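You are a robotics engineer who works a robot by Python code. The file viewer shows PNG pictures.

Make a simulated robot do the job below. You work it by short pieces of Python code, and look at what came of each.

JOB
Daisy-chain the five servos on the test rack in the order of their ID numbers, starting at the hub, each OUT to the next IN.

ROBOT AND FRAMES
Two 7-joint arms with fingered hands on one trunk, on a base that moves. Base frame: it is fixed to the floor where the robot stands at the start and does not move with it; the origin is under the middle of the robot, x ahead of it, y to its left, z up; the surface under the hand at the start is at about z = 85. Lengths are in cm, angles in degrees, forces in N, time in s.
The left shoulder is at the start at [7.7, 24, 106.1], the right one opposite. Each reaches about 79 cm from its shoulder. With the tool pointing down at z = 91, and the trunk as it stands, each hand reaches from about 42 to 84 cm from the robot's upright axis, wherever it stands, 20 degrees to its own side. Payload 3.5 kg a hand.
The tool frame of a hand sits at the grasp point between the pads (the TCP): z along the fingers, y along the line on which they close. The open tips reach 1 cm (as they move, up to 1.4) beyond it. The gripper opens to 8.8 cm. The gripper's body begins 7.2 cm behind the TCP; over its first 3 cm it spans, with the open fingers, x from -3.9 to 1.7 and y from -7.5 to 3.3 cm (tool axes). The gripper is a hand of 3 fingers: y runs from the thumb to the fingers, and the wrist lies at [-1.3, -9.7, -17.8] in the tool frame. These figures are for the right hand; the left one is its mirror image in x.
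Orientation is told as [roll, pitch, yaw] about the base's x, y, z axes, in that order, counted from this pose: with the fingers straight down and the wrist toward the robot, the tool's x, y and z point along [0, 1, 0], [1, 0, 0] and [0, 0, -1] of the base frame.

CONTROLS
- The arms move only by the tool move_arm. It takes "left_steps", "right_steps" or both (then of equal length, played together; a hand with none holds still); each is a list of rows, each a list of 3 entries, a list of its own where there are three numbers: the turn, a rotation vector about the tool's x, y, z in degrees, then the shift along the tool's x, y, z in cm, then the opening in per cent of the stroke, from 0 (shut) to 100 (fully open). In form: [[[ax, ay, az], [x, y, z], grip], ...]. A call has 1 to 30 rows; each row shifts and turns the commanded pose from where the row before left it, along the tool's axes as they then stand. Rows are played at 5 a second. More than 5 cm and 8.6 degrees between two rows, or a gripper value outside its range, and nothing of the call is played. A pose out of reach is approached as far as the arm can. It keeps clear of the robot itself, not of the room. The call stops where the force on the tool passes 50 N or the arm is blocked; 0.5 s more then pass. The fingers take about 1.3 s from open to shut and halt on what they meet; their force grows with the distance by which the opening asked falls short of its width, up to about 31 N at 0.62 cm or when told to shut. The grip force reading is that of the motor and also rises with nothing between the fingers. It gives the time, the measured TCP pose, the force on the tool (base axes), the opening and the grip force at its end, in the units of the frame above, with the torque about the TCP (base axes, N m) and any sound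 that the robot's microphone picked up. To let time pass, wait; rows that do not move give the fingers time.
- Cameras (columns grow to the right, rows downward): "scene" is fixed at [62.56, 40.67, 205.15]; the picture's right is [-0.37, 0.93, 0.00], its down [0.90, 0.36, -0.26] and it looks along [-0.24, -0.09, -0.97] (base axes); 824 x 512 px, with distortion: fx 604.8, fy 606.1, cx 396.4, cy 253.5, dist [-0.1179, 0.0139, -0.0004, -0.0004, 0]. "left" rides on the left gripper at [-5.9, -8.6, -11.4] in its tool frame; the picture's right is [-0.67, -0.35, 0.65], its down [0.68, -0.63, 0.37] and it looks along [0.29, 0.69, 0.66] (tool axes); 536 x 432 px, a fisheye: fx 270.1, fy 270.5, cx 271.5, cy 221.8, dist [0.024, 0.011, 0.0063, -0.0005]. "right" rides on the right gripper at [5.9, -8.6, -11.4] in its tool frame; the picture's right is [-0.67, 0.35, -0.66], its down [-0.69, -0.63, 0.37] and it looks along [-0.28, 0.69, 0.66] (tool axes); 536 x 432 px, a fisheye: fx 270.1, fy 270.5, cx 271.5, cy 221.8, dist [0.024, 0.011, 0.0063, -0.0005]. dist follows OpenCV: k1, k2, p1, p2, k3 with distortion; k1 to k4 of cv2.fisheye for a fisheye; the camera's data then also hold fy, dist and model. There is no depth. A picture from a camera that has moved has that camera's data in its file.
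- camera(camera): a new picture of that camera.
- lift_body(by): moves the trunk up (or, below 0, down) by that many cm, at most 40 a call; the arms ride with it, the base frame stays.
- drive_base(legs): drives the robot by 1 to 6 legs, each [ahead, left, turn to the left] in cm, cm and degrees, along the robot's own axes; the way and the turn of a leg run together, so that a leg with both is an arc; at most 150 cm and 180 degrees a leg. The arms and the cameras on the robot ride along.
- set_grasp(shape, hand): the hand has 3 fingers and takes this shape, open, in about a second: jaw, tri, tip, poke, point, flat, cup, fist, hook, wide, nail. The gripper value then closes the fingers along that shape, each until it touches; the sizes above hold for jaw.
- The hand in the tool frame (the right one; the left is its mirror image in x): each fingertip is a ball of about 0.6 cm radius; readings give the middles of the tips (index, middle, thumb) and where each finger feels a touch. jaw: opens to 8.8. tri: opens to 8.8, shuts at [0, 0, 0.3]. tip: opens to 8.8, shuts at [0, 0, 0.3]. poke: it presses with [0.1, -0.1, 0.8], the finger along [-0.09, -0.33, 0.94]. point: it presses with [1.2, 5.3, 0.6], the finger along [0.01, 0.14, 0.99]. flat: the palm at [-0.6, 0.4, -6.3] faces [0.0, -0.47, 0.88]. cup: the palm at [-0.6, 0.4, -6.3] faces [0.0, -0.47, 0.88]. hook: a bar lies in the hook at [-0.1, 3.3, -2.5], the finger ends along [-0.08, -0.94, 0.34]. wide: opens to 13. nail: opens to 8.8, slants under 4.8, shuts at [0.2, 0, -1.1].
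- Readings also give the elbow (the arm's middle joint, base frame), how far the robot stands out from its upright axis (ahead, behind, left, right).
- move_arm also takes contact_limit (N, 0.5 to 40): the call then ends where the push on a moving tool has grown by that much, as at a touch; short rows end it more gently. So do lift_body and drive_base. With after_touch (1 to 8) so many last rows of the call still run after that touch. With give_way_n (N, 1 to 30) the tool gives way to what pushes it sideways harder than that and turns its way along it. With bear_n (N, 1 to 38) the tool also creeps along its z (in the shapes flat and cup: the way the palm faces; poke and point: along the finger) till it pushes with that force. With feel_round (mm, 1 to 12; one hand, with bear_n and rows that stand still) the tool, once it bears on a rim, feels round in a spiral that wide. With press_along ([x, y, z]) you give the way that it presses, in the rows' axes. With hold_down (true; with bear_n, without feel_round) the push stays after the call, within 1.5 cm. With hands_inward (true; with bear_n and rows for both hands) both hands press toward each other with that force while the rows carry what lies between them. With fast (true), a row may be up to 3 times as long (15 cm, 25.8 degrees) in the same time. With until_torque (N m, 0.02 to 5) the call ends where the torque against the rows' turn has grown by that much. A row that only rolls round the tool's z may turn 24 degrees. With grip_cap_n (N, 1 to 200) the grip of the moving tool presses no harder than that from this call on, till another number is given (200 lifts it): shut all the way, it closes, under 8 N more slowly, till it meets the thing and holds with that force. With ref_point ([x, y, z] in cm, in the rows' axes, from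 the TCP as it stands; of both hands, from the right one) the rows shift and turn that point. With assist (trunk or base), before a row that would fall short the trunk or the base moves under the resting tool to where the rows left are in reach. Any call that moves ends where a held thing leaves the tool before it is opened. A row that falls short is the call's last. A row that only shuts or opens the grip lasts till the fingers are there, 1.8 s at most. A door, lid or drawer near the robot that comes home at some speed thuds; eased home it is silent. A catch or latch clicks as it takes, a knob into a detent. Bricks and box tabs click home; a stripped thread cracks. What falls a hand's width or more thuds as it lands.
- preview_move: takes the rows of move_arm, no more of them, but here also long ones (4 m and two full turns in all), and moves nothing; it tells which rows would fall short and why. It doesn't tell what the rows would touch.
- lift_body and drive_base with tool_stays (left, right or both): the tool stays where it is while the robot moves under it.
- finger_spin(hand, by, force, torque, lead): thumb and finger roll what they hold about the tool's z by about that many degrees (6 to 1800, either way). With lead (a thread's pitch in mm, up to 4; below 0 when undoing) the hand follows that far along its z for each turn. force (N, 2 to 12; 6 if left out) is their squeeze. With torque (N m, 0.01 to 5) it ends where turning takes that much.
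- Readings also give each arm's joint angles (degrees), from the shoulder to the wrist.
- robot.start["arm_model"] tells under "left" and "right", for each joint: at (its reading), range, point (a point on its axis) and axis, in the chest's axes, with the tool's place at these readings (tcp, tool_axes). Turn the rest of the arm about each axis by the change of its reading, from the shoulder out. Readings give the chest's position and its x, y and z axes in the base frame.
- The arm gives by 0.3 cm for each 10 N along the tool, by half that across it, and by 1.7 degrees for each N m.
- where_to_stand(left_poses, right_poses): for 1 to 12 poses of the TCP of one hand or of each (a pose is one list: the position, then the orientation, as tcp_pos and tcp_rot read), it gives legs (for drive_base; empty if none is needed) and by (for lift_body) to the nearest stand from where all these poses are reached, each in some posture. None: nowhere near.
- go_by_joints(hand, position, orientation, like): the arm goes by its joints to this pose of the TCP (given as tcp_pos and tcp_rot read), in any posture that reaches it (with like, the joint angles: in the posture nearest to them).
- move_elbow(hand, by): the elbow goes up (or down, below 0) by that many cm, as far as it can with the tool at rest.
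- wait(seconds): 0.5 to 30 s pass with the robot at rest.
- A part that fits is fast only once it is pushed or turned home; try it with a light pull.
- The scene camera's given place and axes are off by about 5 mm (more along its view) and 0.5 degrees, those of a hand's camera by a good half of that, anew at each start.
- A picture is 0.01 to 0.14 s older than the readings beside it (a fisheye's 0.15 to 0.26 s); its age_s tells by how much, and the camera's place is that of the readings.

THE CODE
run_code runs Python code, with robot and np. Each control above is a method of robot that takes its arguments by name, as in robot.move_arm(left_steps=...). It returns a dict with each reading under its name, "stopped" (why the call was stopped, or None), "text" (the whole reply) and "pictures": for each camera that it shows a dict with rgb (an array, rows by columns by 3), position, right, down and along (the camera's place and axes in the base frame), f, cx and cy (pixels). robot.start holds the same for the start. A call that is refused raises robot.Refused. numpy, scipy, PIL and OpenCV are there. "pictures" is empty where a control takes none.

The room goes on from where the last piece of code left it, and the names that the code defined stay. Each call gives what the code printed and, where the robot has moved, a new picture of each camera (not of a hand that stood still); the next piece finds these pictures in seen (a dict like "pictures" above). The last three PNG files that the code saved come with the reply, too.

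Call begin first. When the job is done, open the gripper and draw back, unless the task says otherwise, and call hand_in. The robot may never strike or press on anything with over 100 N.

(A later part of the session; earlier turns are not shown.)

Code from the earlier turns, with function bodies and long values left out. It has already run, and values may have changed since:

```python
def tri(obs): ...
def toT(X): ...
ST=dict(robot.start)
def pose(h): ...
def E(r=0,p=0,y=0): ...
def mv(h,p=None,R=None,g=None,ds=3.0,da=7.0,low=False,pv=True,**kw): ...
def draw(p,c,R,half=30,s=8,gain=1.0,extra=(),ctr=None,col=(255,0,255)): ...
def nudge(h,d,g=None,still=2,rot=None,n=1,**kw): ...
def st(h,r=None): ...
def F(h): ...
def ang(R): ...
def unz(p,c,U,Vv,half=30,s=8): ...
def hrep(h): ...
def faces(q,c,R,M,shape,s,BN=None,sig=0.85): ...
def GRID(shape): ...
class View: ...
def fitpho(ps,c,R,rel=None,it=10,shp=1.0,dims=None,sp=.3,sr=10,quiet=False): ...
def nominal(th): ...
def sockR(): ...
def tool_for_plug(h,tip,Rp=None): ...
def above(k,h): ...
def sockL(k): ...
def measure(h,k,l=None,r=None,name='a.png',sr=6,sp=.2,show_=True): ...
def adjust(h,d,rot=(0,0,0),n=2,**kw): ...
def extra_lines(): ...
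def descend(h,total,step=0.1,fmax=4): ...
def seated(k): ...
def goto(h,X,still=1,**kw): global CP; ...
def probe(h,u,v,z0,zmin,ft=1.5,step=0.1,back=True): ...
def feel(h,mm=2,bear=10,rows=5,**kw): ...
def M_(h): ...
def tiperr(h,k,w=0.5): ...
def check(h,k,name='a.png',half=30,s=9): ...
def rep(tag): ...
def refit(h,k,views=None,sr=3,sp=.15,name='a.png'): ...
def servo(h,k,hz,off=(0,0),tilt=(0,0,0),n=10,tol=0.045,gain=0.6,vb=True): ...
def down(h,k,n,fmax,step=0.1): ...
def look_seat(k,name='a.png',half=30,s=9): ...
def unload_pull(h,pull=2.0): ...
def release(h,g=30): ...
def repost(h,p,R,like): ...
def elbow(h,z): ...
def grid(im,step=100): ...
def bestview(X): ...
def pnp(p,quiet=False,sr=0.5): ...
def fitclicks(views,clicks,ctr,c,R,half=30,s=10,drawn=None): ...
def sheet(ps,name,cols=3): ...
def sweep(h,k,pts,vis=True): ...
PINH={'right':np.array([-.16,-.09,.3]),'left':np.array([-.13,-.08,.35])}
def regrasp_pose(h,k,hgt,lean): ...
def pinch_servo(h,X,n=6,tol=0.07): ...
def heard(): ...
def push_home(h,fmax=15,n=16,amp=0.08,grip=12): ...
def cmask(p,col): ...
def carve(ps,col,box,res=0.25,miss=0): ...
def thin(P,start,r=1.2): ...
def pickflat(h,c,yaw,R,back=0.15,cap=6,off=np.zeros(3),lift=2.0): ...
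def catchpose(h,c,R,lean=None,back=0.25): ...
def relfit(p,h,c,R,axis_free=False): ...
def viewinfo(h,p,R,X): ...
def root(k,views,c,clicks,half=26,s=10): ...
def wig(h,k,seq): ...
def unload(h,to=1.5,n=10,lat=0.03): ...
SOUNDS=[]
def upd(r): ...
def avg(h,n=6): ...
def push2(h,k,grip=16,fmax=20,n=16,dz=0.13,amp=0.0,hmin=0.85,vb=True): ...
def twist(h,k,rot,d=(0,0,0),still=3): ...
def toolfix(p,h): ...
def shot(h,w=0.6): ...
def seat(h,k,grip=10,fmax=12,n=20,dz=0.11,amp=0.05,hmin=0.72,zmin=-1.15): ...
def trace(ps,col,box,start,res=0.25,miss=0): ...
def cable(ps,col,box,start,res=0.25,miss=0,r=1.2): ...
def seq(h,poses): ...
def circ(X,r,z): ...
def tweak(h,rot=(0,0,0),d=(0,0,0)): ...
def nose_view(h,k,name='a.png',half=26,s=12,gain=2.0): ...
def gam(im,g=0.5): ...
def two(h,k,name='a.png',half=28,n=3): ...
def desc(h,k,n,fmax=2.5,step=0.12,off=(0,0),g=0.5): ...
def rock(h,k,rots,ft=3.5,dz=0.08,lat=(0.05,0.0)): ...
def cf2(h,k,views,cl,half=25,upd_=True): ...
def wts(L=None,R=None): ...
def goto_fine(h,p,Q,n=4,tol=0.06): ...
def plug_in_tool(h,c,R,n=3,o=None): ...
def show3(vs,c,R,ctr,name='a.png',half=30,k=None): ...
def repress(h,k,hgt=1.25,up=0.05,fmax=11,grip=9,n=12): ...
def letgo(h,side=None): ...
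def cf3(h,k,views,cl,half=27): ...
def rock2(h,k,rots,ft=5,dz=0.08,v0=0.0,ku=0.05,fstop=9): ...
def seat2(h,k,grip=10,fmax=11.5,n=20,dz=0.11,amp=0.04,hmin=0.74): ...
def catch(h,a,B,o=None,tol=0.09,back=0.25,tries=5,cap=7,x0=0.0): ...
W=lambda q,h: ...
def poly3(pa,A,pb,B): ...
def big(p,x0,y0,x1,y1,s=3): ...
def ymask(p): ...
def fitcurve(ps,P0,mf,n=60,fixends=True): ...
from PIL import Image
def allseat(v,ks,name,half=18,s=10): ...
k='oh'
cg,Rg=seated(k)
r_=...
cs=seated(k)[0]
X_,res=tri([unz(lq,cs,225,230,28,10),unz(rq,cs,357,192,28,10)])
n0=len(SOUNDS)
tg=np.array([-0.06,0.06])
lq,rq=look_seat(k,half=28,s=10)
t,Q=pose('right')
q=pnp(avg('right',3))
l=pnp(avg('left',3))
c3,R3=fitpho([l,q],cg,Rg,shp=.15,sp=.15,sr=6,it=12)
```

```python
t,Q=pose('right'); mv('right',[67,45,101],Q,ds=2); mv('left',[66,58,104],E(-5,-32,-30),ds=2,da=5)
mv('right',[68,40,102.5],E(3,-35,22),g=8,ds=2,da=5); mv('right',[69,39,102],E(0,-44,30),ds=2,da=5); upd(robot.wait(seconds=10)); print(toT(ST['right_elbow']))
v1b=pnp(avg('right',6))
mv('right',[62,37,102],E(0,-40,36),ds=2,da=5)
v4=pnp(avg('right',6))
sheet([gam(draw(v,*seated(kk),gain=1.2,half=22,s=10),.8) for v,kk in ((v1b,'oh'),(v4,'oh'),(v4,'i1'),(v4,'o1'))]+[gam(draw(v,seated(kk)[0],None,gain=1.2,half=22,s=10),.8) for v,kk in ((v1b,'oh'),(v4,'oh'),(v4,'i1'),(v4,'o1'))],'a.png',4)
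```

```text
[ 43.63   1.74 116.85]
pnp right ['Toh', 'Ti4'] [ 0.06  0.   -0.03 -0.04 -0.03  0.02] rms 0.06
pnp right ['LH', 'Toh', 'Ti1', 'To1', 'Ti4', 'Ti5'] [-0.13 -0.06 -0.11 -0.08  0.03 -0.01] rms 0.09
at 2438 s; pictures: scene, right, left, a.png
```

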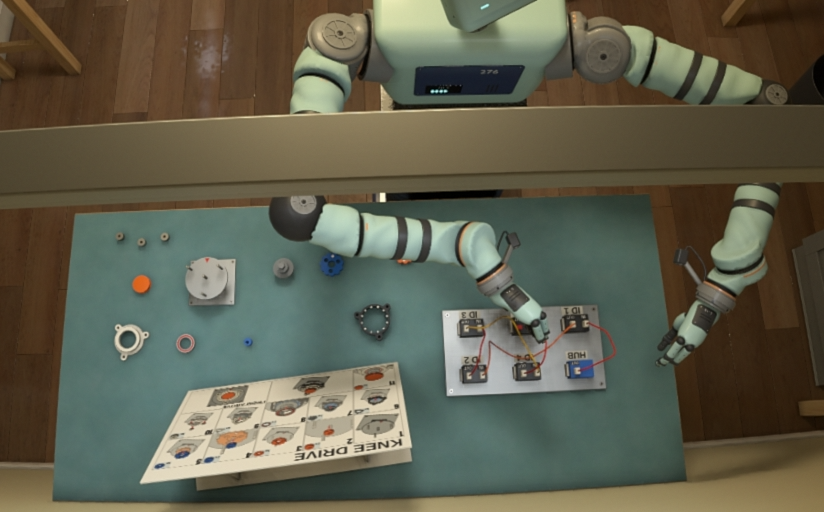

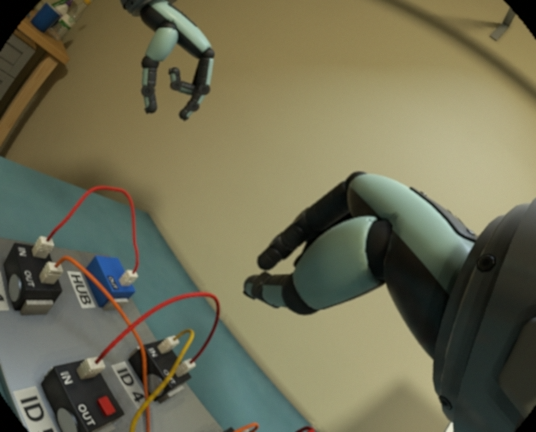

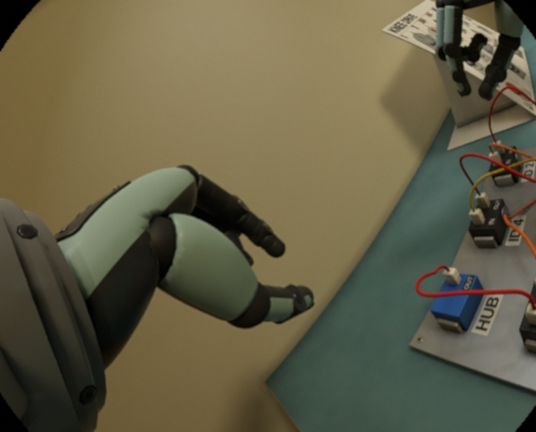

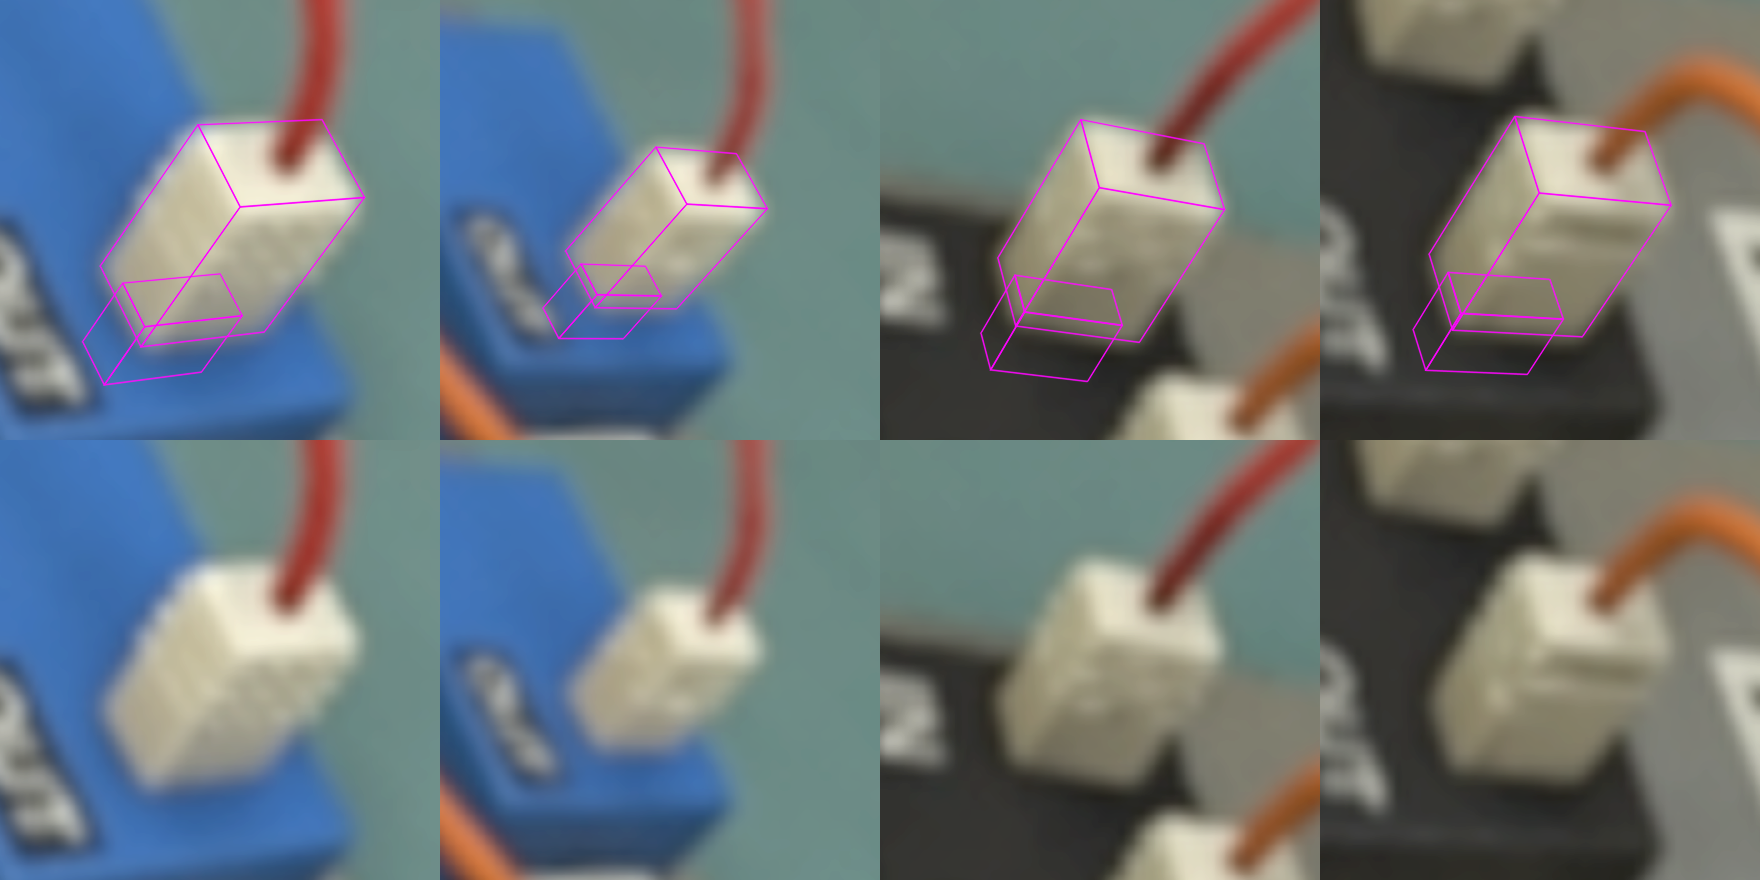

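```python
mv('right',[54,22,104],E(0,-35,22),ds=3,da=6); v5=pnp(avg('right',6)); print(toT(ST['right_elbow']))
mv('right',[50,14,106],E(5,-25,15),ds=3,da=6)
mv('left',[64,44,104],E(-3,-35,-35),ds=3,da=6); mv('left',[65,35,102.5],E(0,-36,-35),ds=2,da=5); st('left'); print(toT(ST['left_elbow']))
v6=pnp(avg('left',6))
allseat(v6,['i2','o2','i3','o3'],'a.png',half=22,s=10)
allseat(v5,['i2','o2','i3','o3'],'b.png',half=22,s=10)
```

```text
pnp right ['L3', 'To1', 'To2', 'Ti3', 'To3', 'Ti5', 'To5'] [-0.05 -0.03  0.08 -0.04 -0.    0.03] rms 0.09
[ 38.77 -13.88 121.28]
Traceback (most recent call last):
  File "code388", line 2, in <module>
    mv('right',[50,14,106],E(5,-25,15),ds=3,da=6)
    ~~^^^^^^^^^^^^^^^^^^^^^^^^^^^^^^^^^^^^^^^^^^^
  File "code28", line 10, in mv
    if not ok: raise RuntimeError('preview: '+t)
               ^^^^^^^^^^^^^^^^^^^^^^^^^^^^^^^^^
RuntimeError: preview: right hand would fall short: row 4 (row 4: joint 4 at its end (1 is at the shoulder); short by 1.2 cm and 1.0 degrees; another posture of the arm reaches the last pose; with assist the robot looks for a place from which the rows are in reach)
at 2440 s; pictures: scene, right
```

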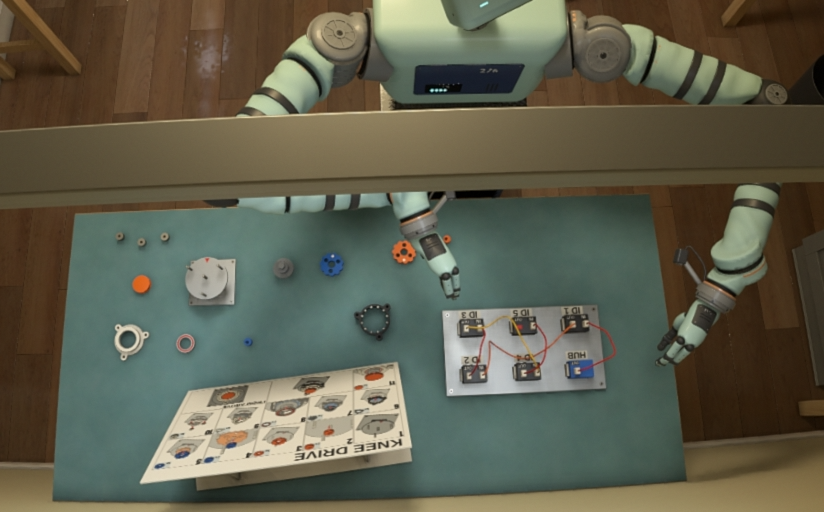

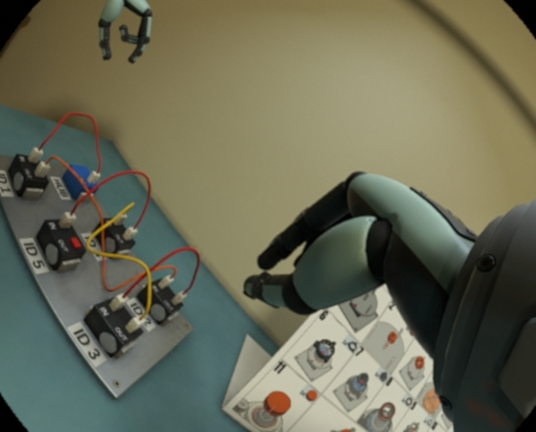

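```python
mv('left',[64,44,104],E(-3,-35,-35),ds=3,da=6); v7=pnp(avg('left',6))
mv('left',[65,35,102.5],E(0,-34,-35),ds=2,da=5); st('left'); print(toT(ST['left_elbow']))
v6=pnp(avg('left',6))
allseat(v6,['i2','o2','i3','o3'],'a.png',half=22,s=10)
allseat(v5,['i2','o2','i3','o3'],'b.png',half=18,s=12)
allseat(v7,['i4','o4','i5','i3'],'c.png',half=22,s=10)
```

```text
pnp left ['L2', 'L4', 'Toh', 'Ti2', 'To2', 'Ti4', 'Ti5'] [-0.2   0.18 -0.01  0.02  0.01  0.08] rms 0.07
[ 64.85  35.14 102.31] [ -0.4 -33.9 -34.5] F [-0.85  0.05  0.1 ] open 2.49 g 0.0 tips [-0.15  1.81  0.27  0.   -1.94  0.37] []
[ 34.82  70.46 108.47]
pnp left ['L2', 'Ti2', 'To2', 'Ti4'] [ 0.01 -0.03 -0.04 -0.08  0.    0.06] rms 0.11
at 2444 s; pictures: scene, left, a.png, b.png, c.png
```

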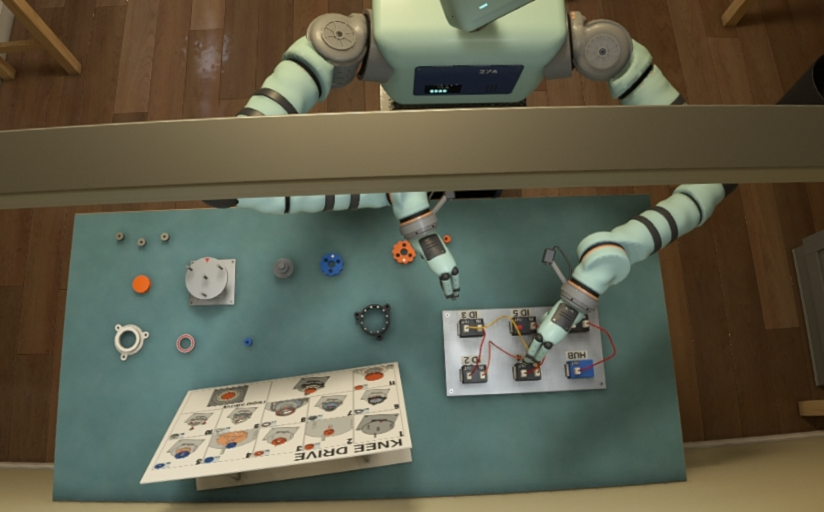

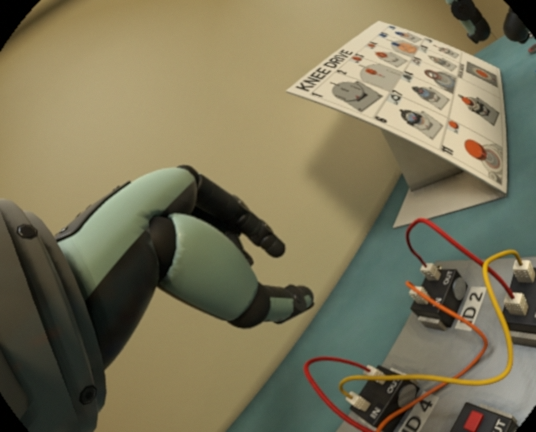

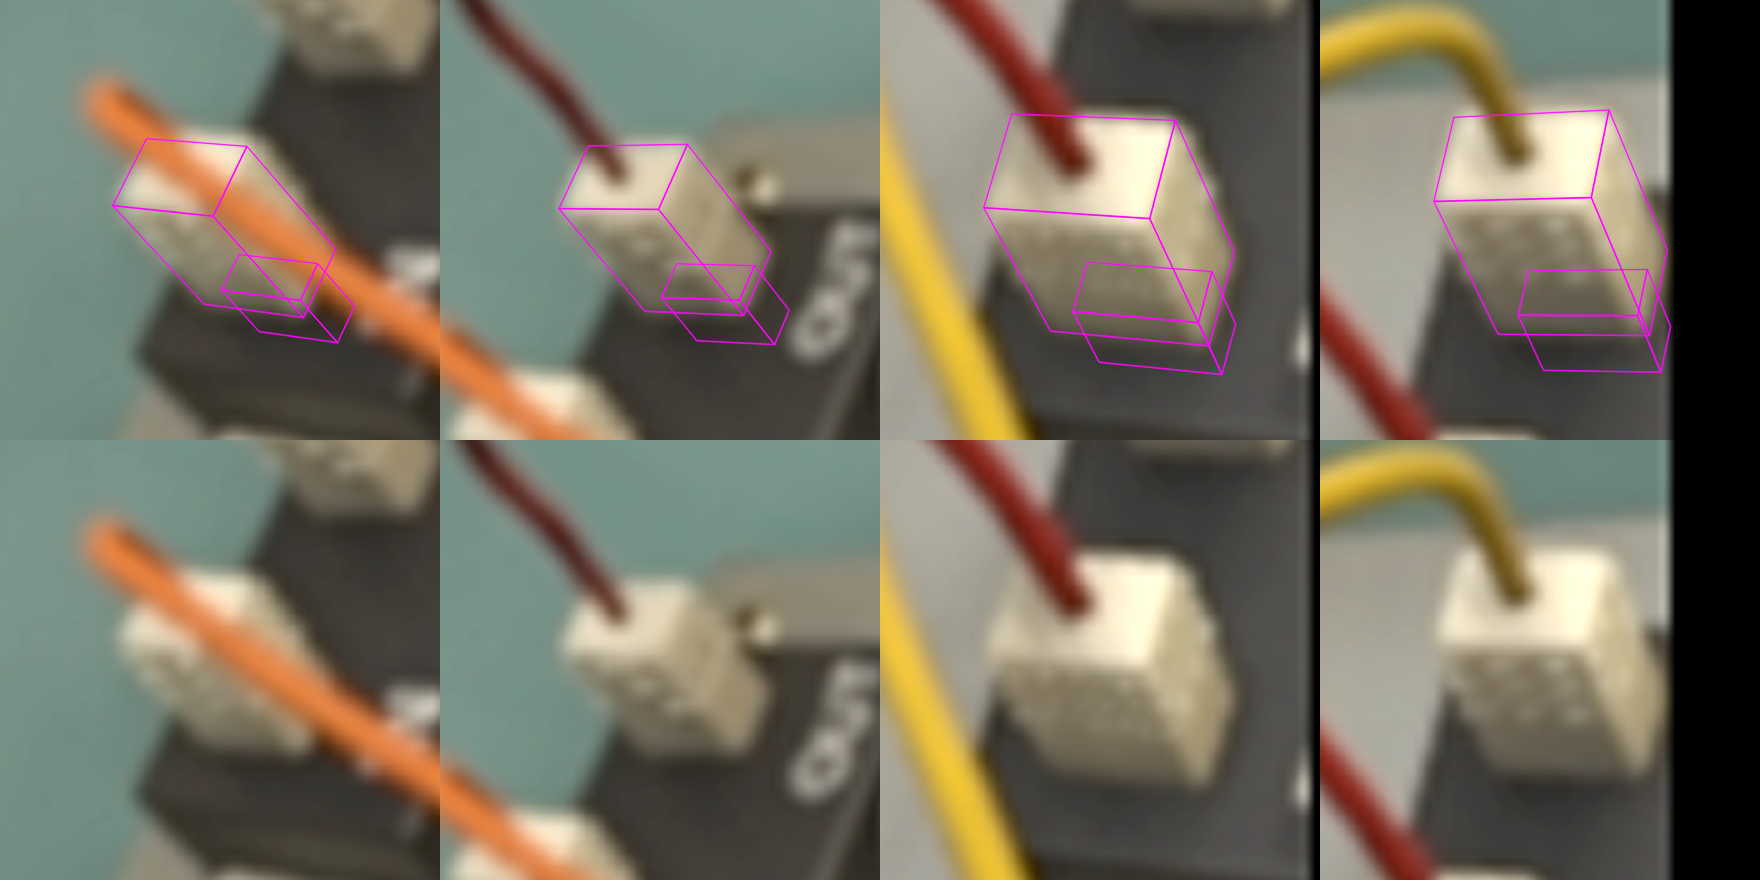

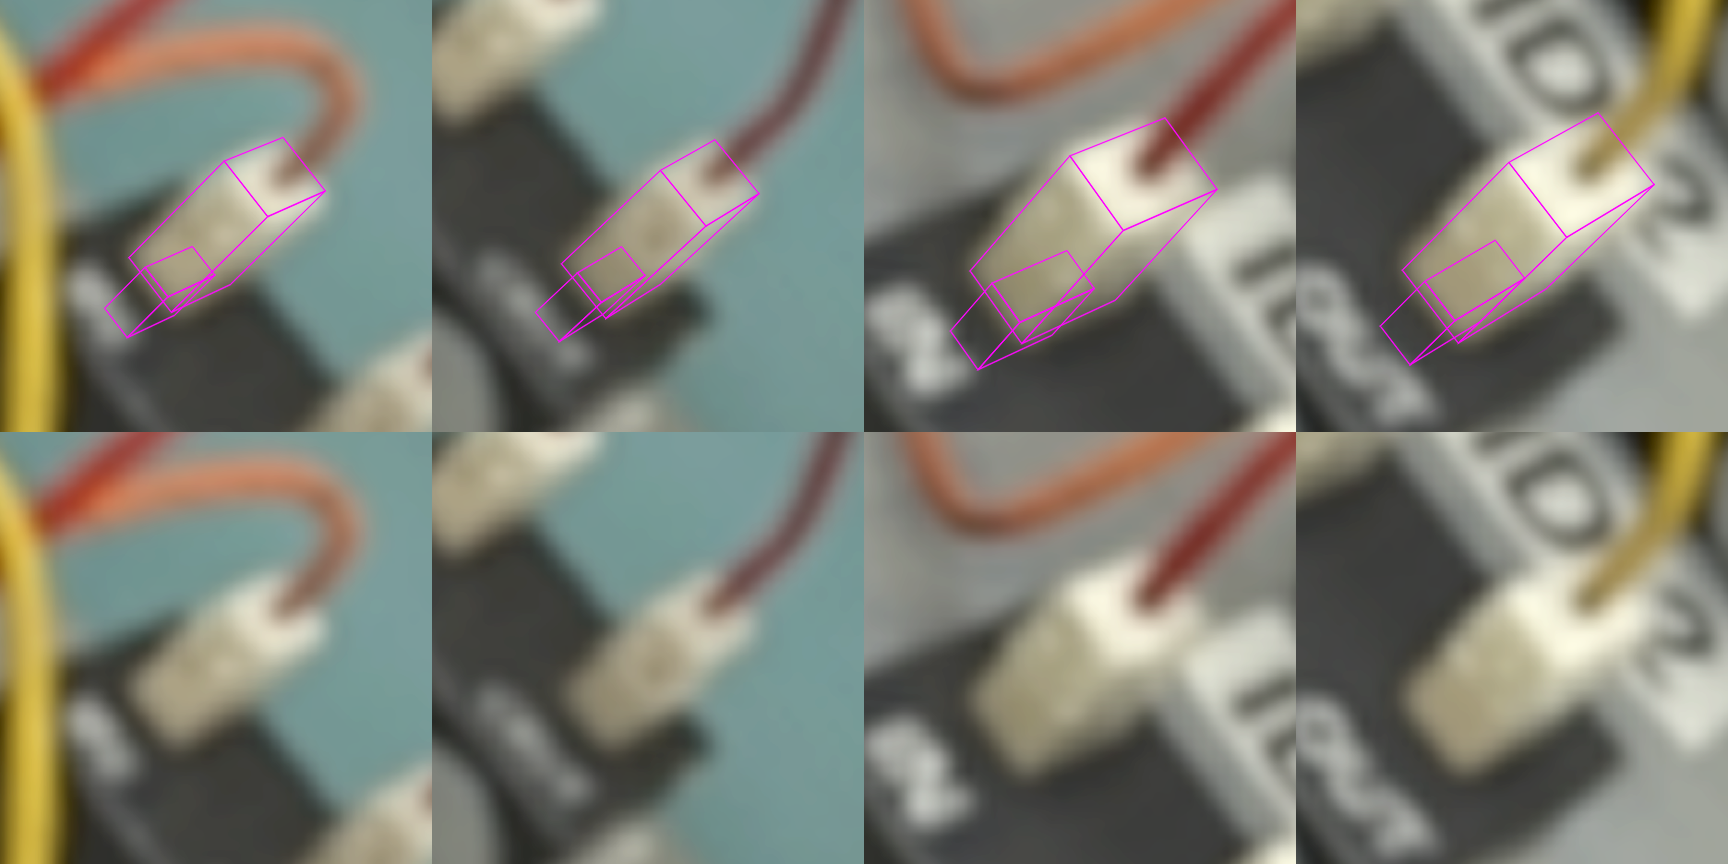

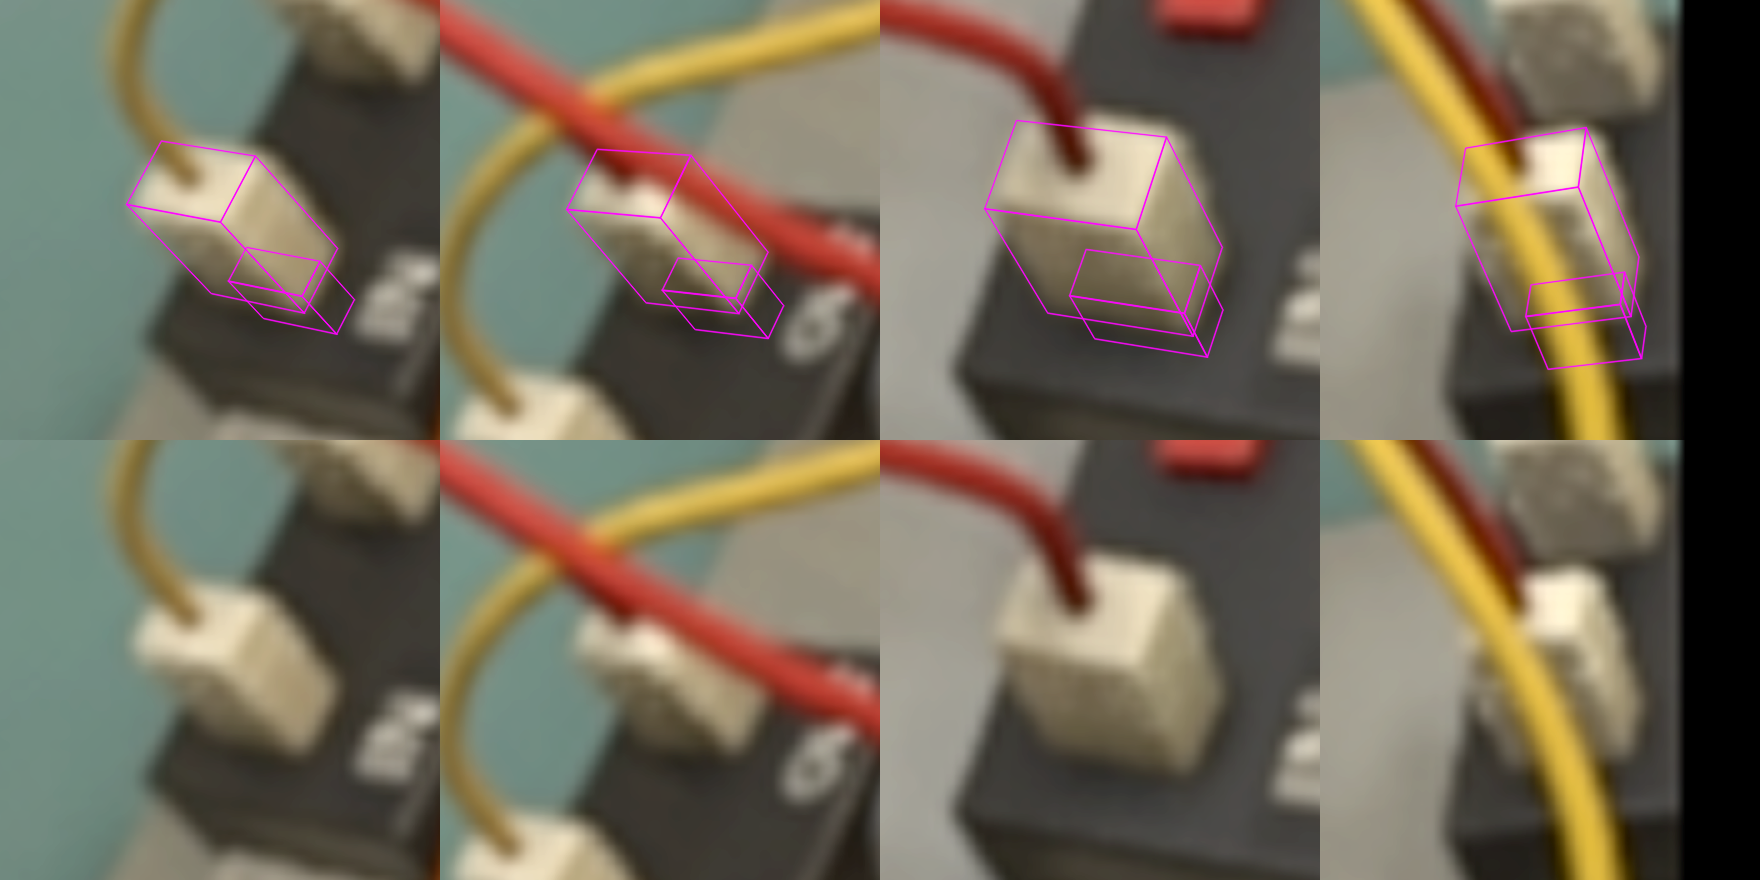

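```python
mv('left',[62,46,106],E(-5,-30,-30),ds=3,da=6); mv('left',[58,56,106],E(-8,-25,-28),ds=3,da=6)
upd(robot.wait(seconds=30))
v8=pnp(avg('left',6)); v9=pnp(avg('right',6))
for kk,vs in {'oh':[v8,v9],'i1':[v8,v4],'o1':[v8,v4],'i2':[v9,v6],'o2':[v9,v6],'i3':[v9,v6],'o3':[v9,v6],'i4':[v7,v4],'o4':[v7,v4],'i5':[v7,v4]}.items():
    cs,Rs=seated(kk); c_,R_=fitpho(vs,cs,Rs,shp=.15,sp=.15,sr=4,it=10,quiet=True); print(kk,(c_-cs).round(2),ang(R_).round(1))
allseat(v8,['oh','i1','o1','i5'],'a.png',half=18,s=12)
Image.fromarray(np.hstack([v8['rgb'],v9['rgb']])).save('b.png')
```

```text
pnp left ['L1', 'Toh', 'Ti1', 'To1', 'Ti5', 'To5'] [-0.02  0.02 -0.    0.02  0.03  0.02] rms 0.05
pnp right ['L3', 'To1', 'To2', 'Ti3', 'To3', 'Ti5', 'To5'] [-0.05 -0.04  0.09 -0.05 -0.    0.02] rms 0.08
oh [-0.03 -0.01 -0.01] [ 0.5 -4.9 -0.8]
i1 [-0.04  0.03 -0.04] [ 5.   0.5 -2.3]
o1 [ 0.01  0.07 -0.07] [4.3 0.1 0.7]
i2 [-0.    0.01  0.01] [ 2.2 -8.9  2.2]
o2 [-0.02 -0.05 -0.02] [-6.4 -2.  -1.6]
i3 [-0.   -0.02  0.  ] [-3.3 -4.6 -2.4]
o3 [ 0.01  0.   -0.03] [-2.3 -4.  -1.8]
i4 [-0.03  0.01 -0.06] [-0.2 -4.3 -0.7]
o4 [ 0.06 -0.01 -0.11] [-1.1 -2.3 -4.1]
i5 [-0.02 -0.07 -0.08] [ 1.4 -1.6 -5.9]
at 2479 s; pictures: scene, left, a.png, b.png
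```

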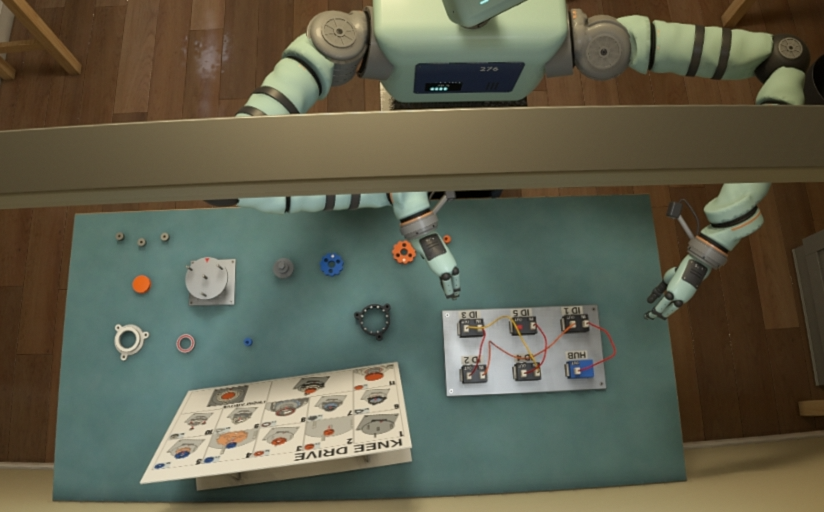

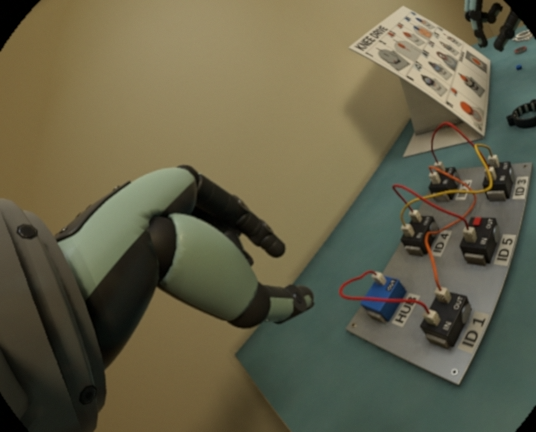

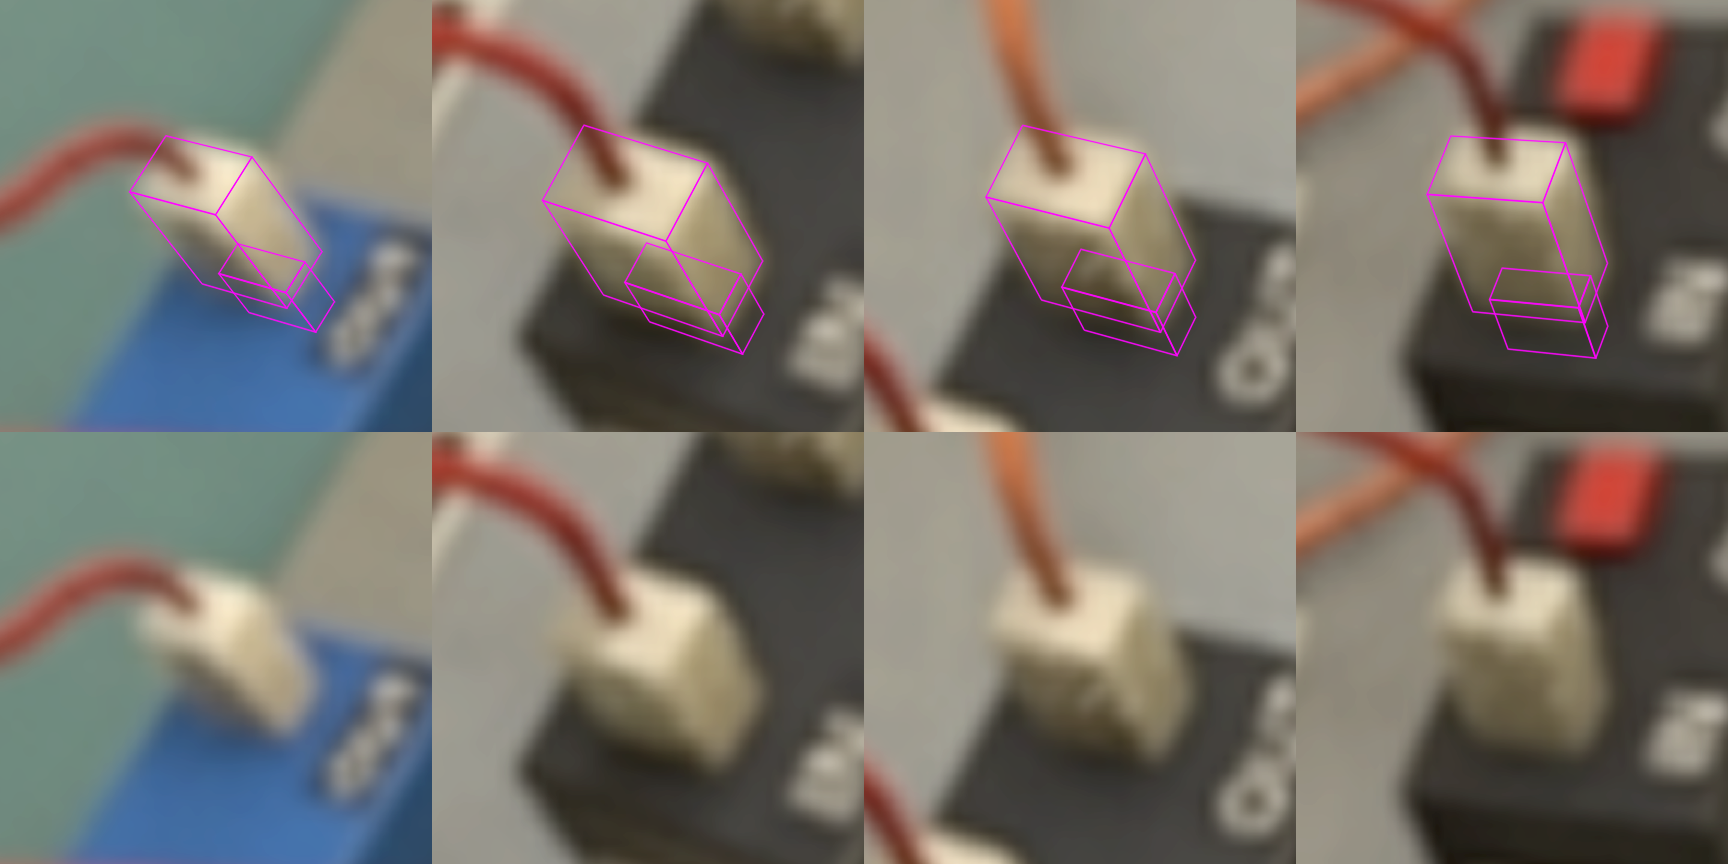

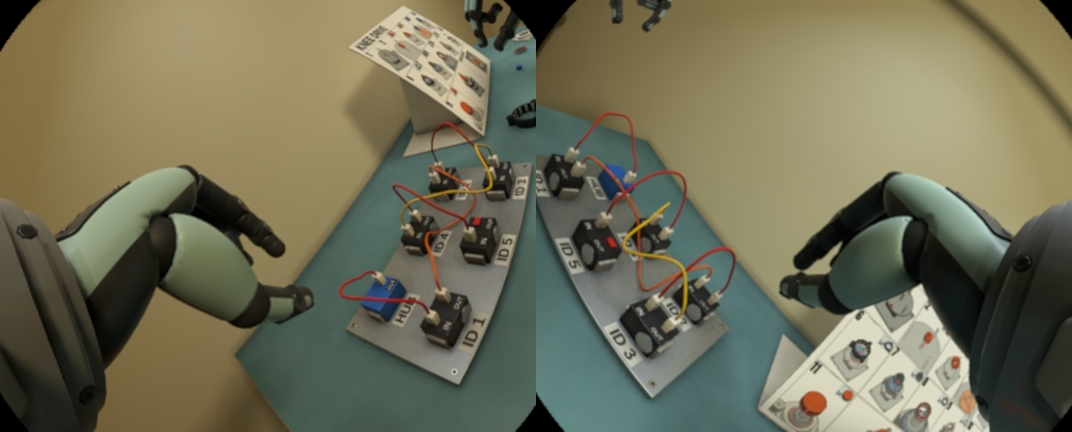

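```python
for p,e in [((50,19,108),(5,-10,20)),((52,18,108),(5,-15,22)),((54,20,109),(3,-25,22))]:
    try: mv('right',p,E(*e),ds=2.5,da=5); break
    except RuntimeError as ex: print(ex)
for p,e in [((52,57,108),(-10,-12,-20)),((55,57,108),(-8,-20,-25))]:
    try: mv('left',p,E(*e),ds=2.5,da=5); break
    except RuntimeError as ex: print(ex)
nudge('right',[0,0,0],g=100,still=6); nudge('left',[0,0,0],g=100,still=6); upd(robot.wait(seconds=2)); st('left'); st('right'); print(SOUNDS[-2:])
sc=avg('scene',3); s0=robot.start['pictures']['scene']['rgb']
Image.fromarray(np.vstack([s0,sc['rgb']])).save('a.png'); Image.fromarray(big(sc,430,290,640,410,6)).save('b.png')
```

```text
[ 51.89  57.29 107.77] [-10.2 -12.  -19.7] F [-0.07  0.25 -0.14] open 7.63 g 0.1 tips [-0.04  4.84  0.14 -0.03 -4.97  0.13] []
[ 50.08  19.17 107.96] [  4.8 -10.   20.2] F [-0.12 -0.19 -0.08] open 8.22 g 0.1 tips [-0.01  4.96  0.21  0.02 -4.96  0.16] []
[(2276.5, ['heard: snap']), (2350.7, ['heard: snap'])]
at 2498 s; pictures: scene, right, left, a.png, b.png
```

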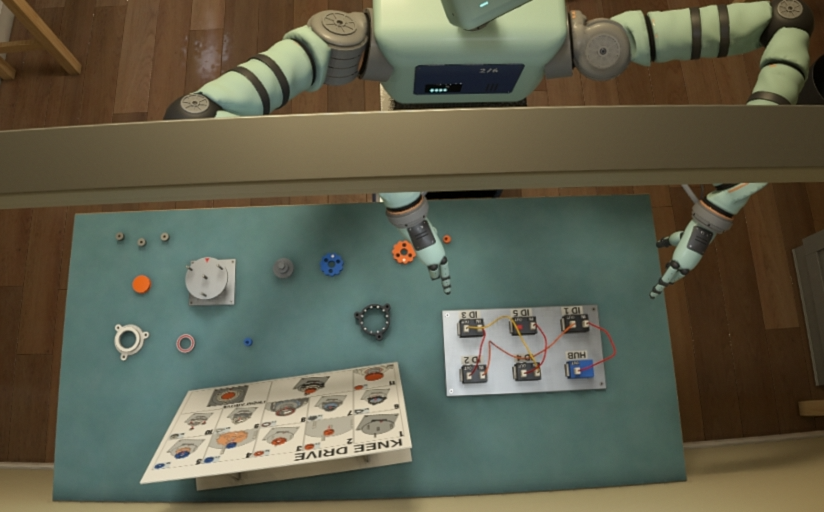

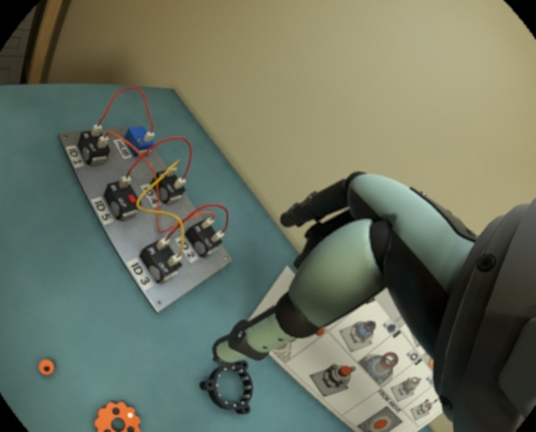

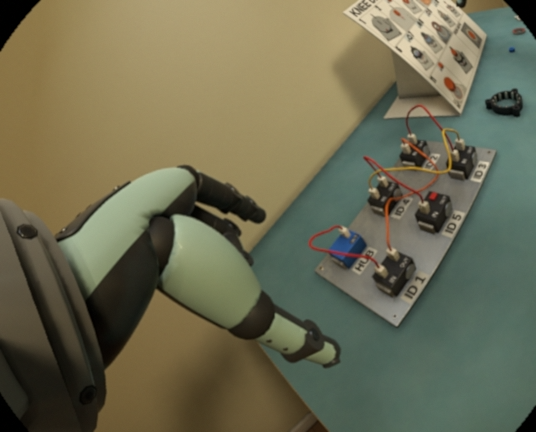

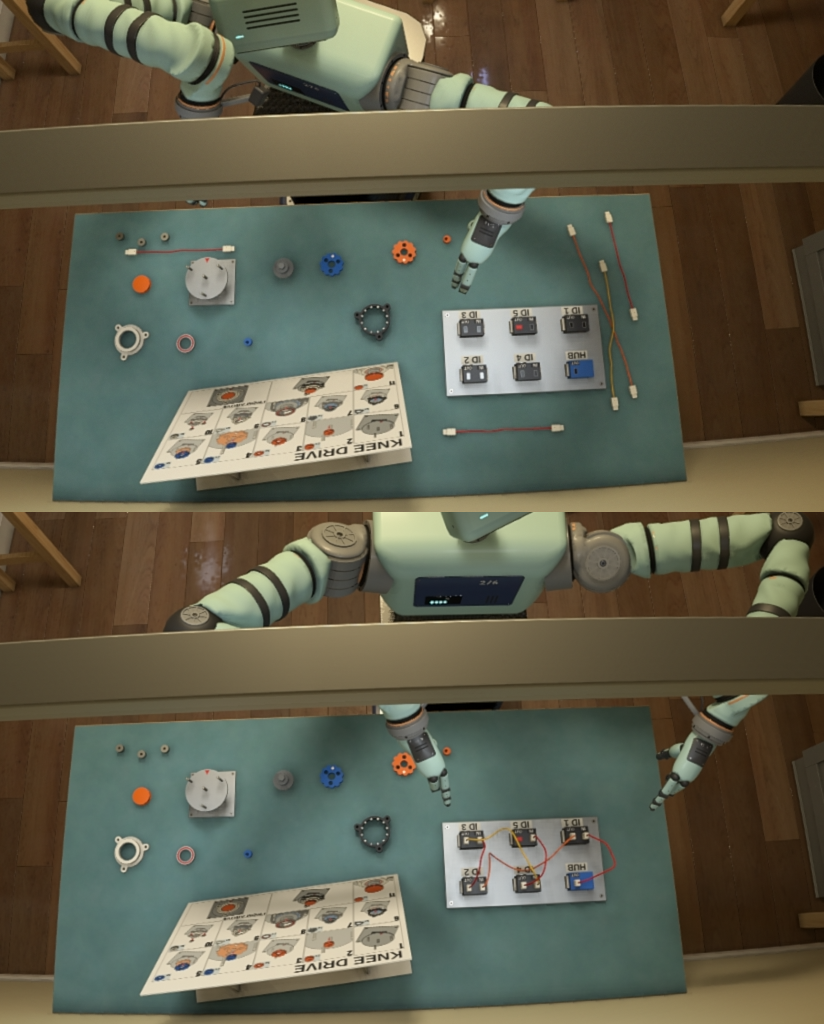

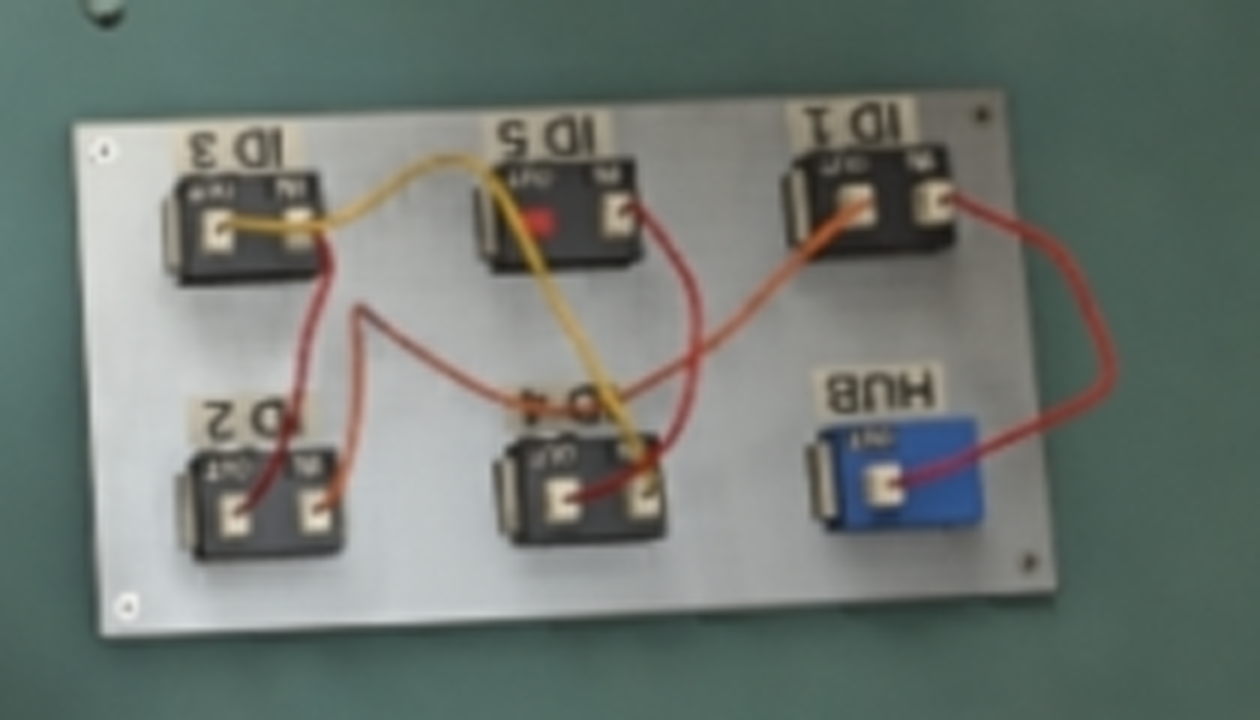

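Request:
hand_in()

```text
Handed in.
```

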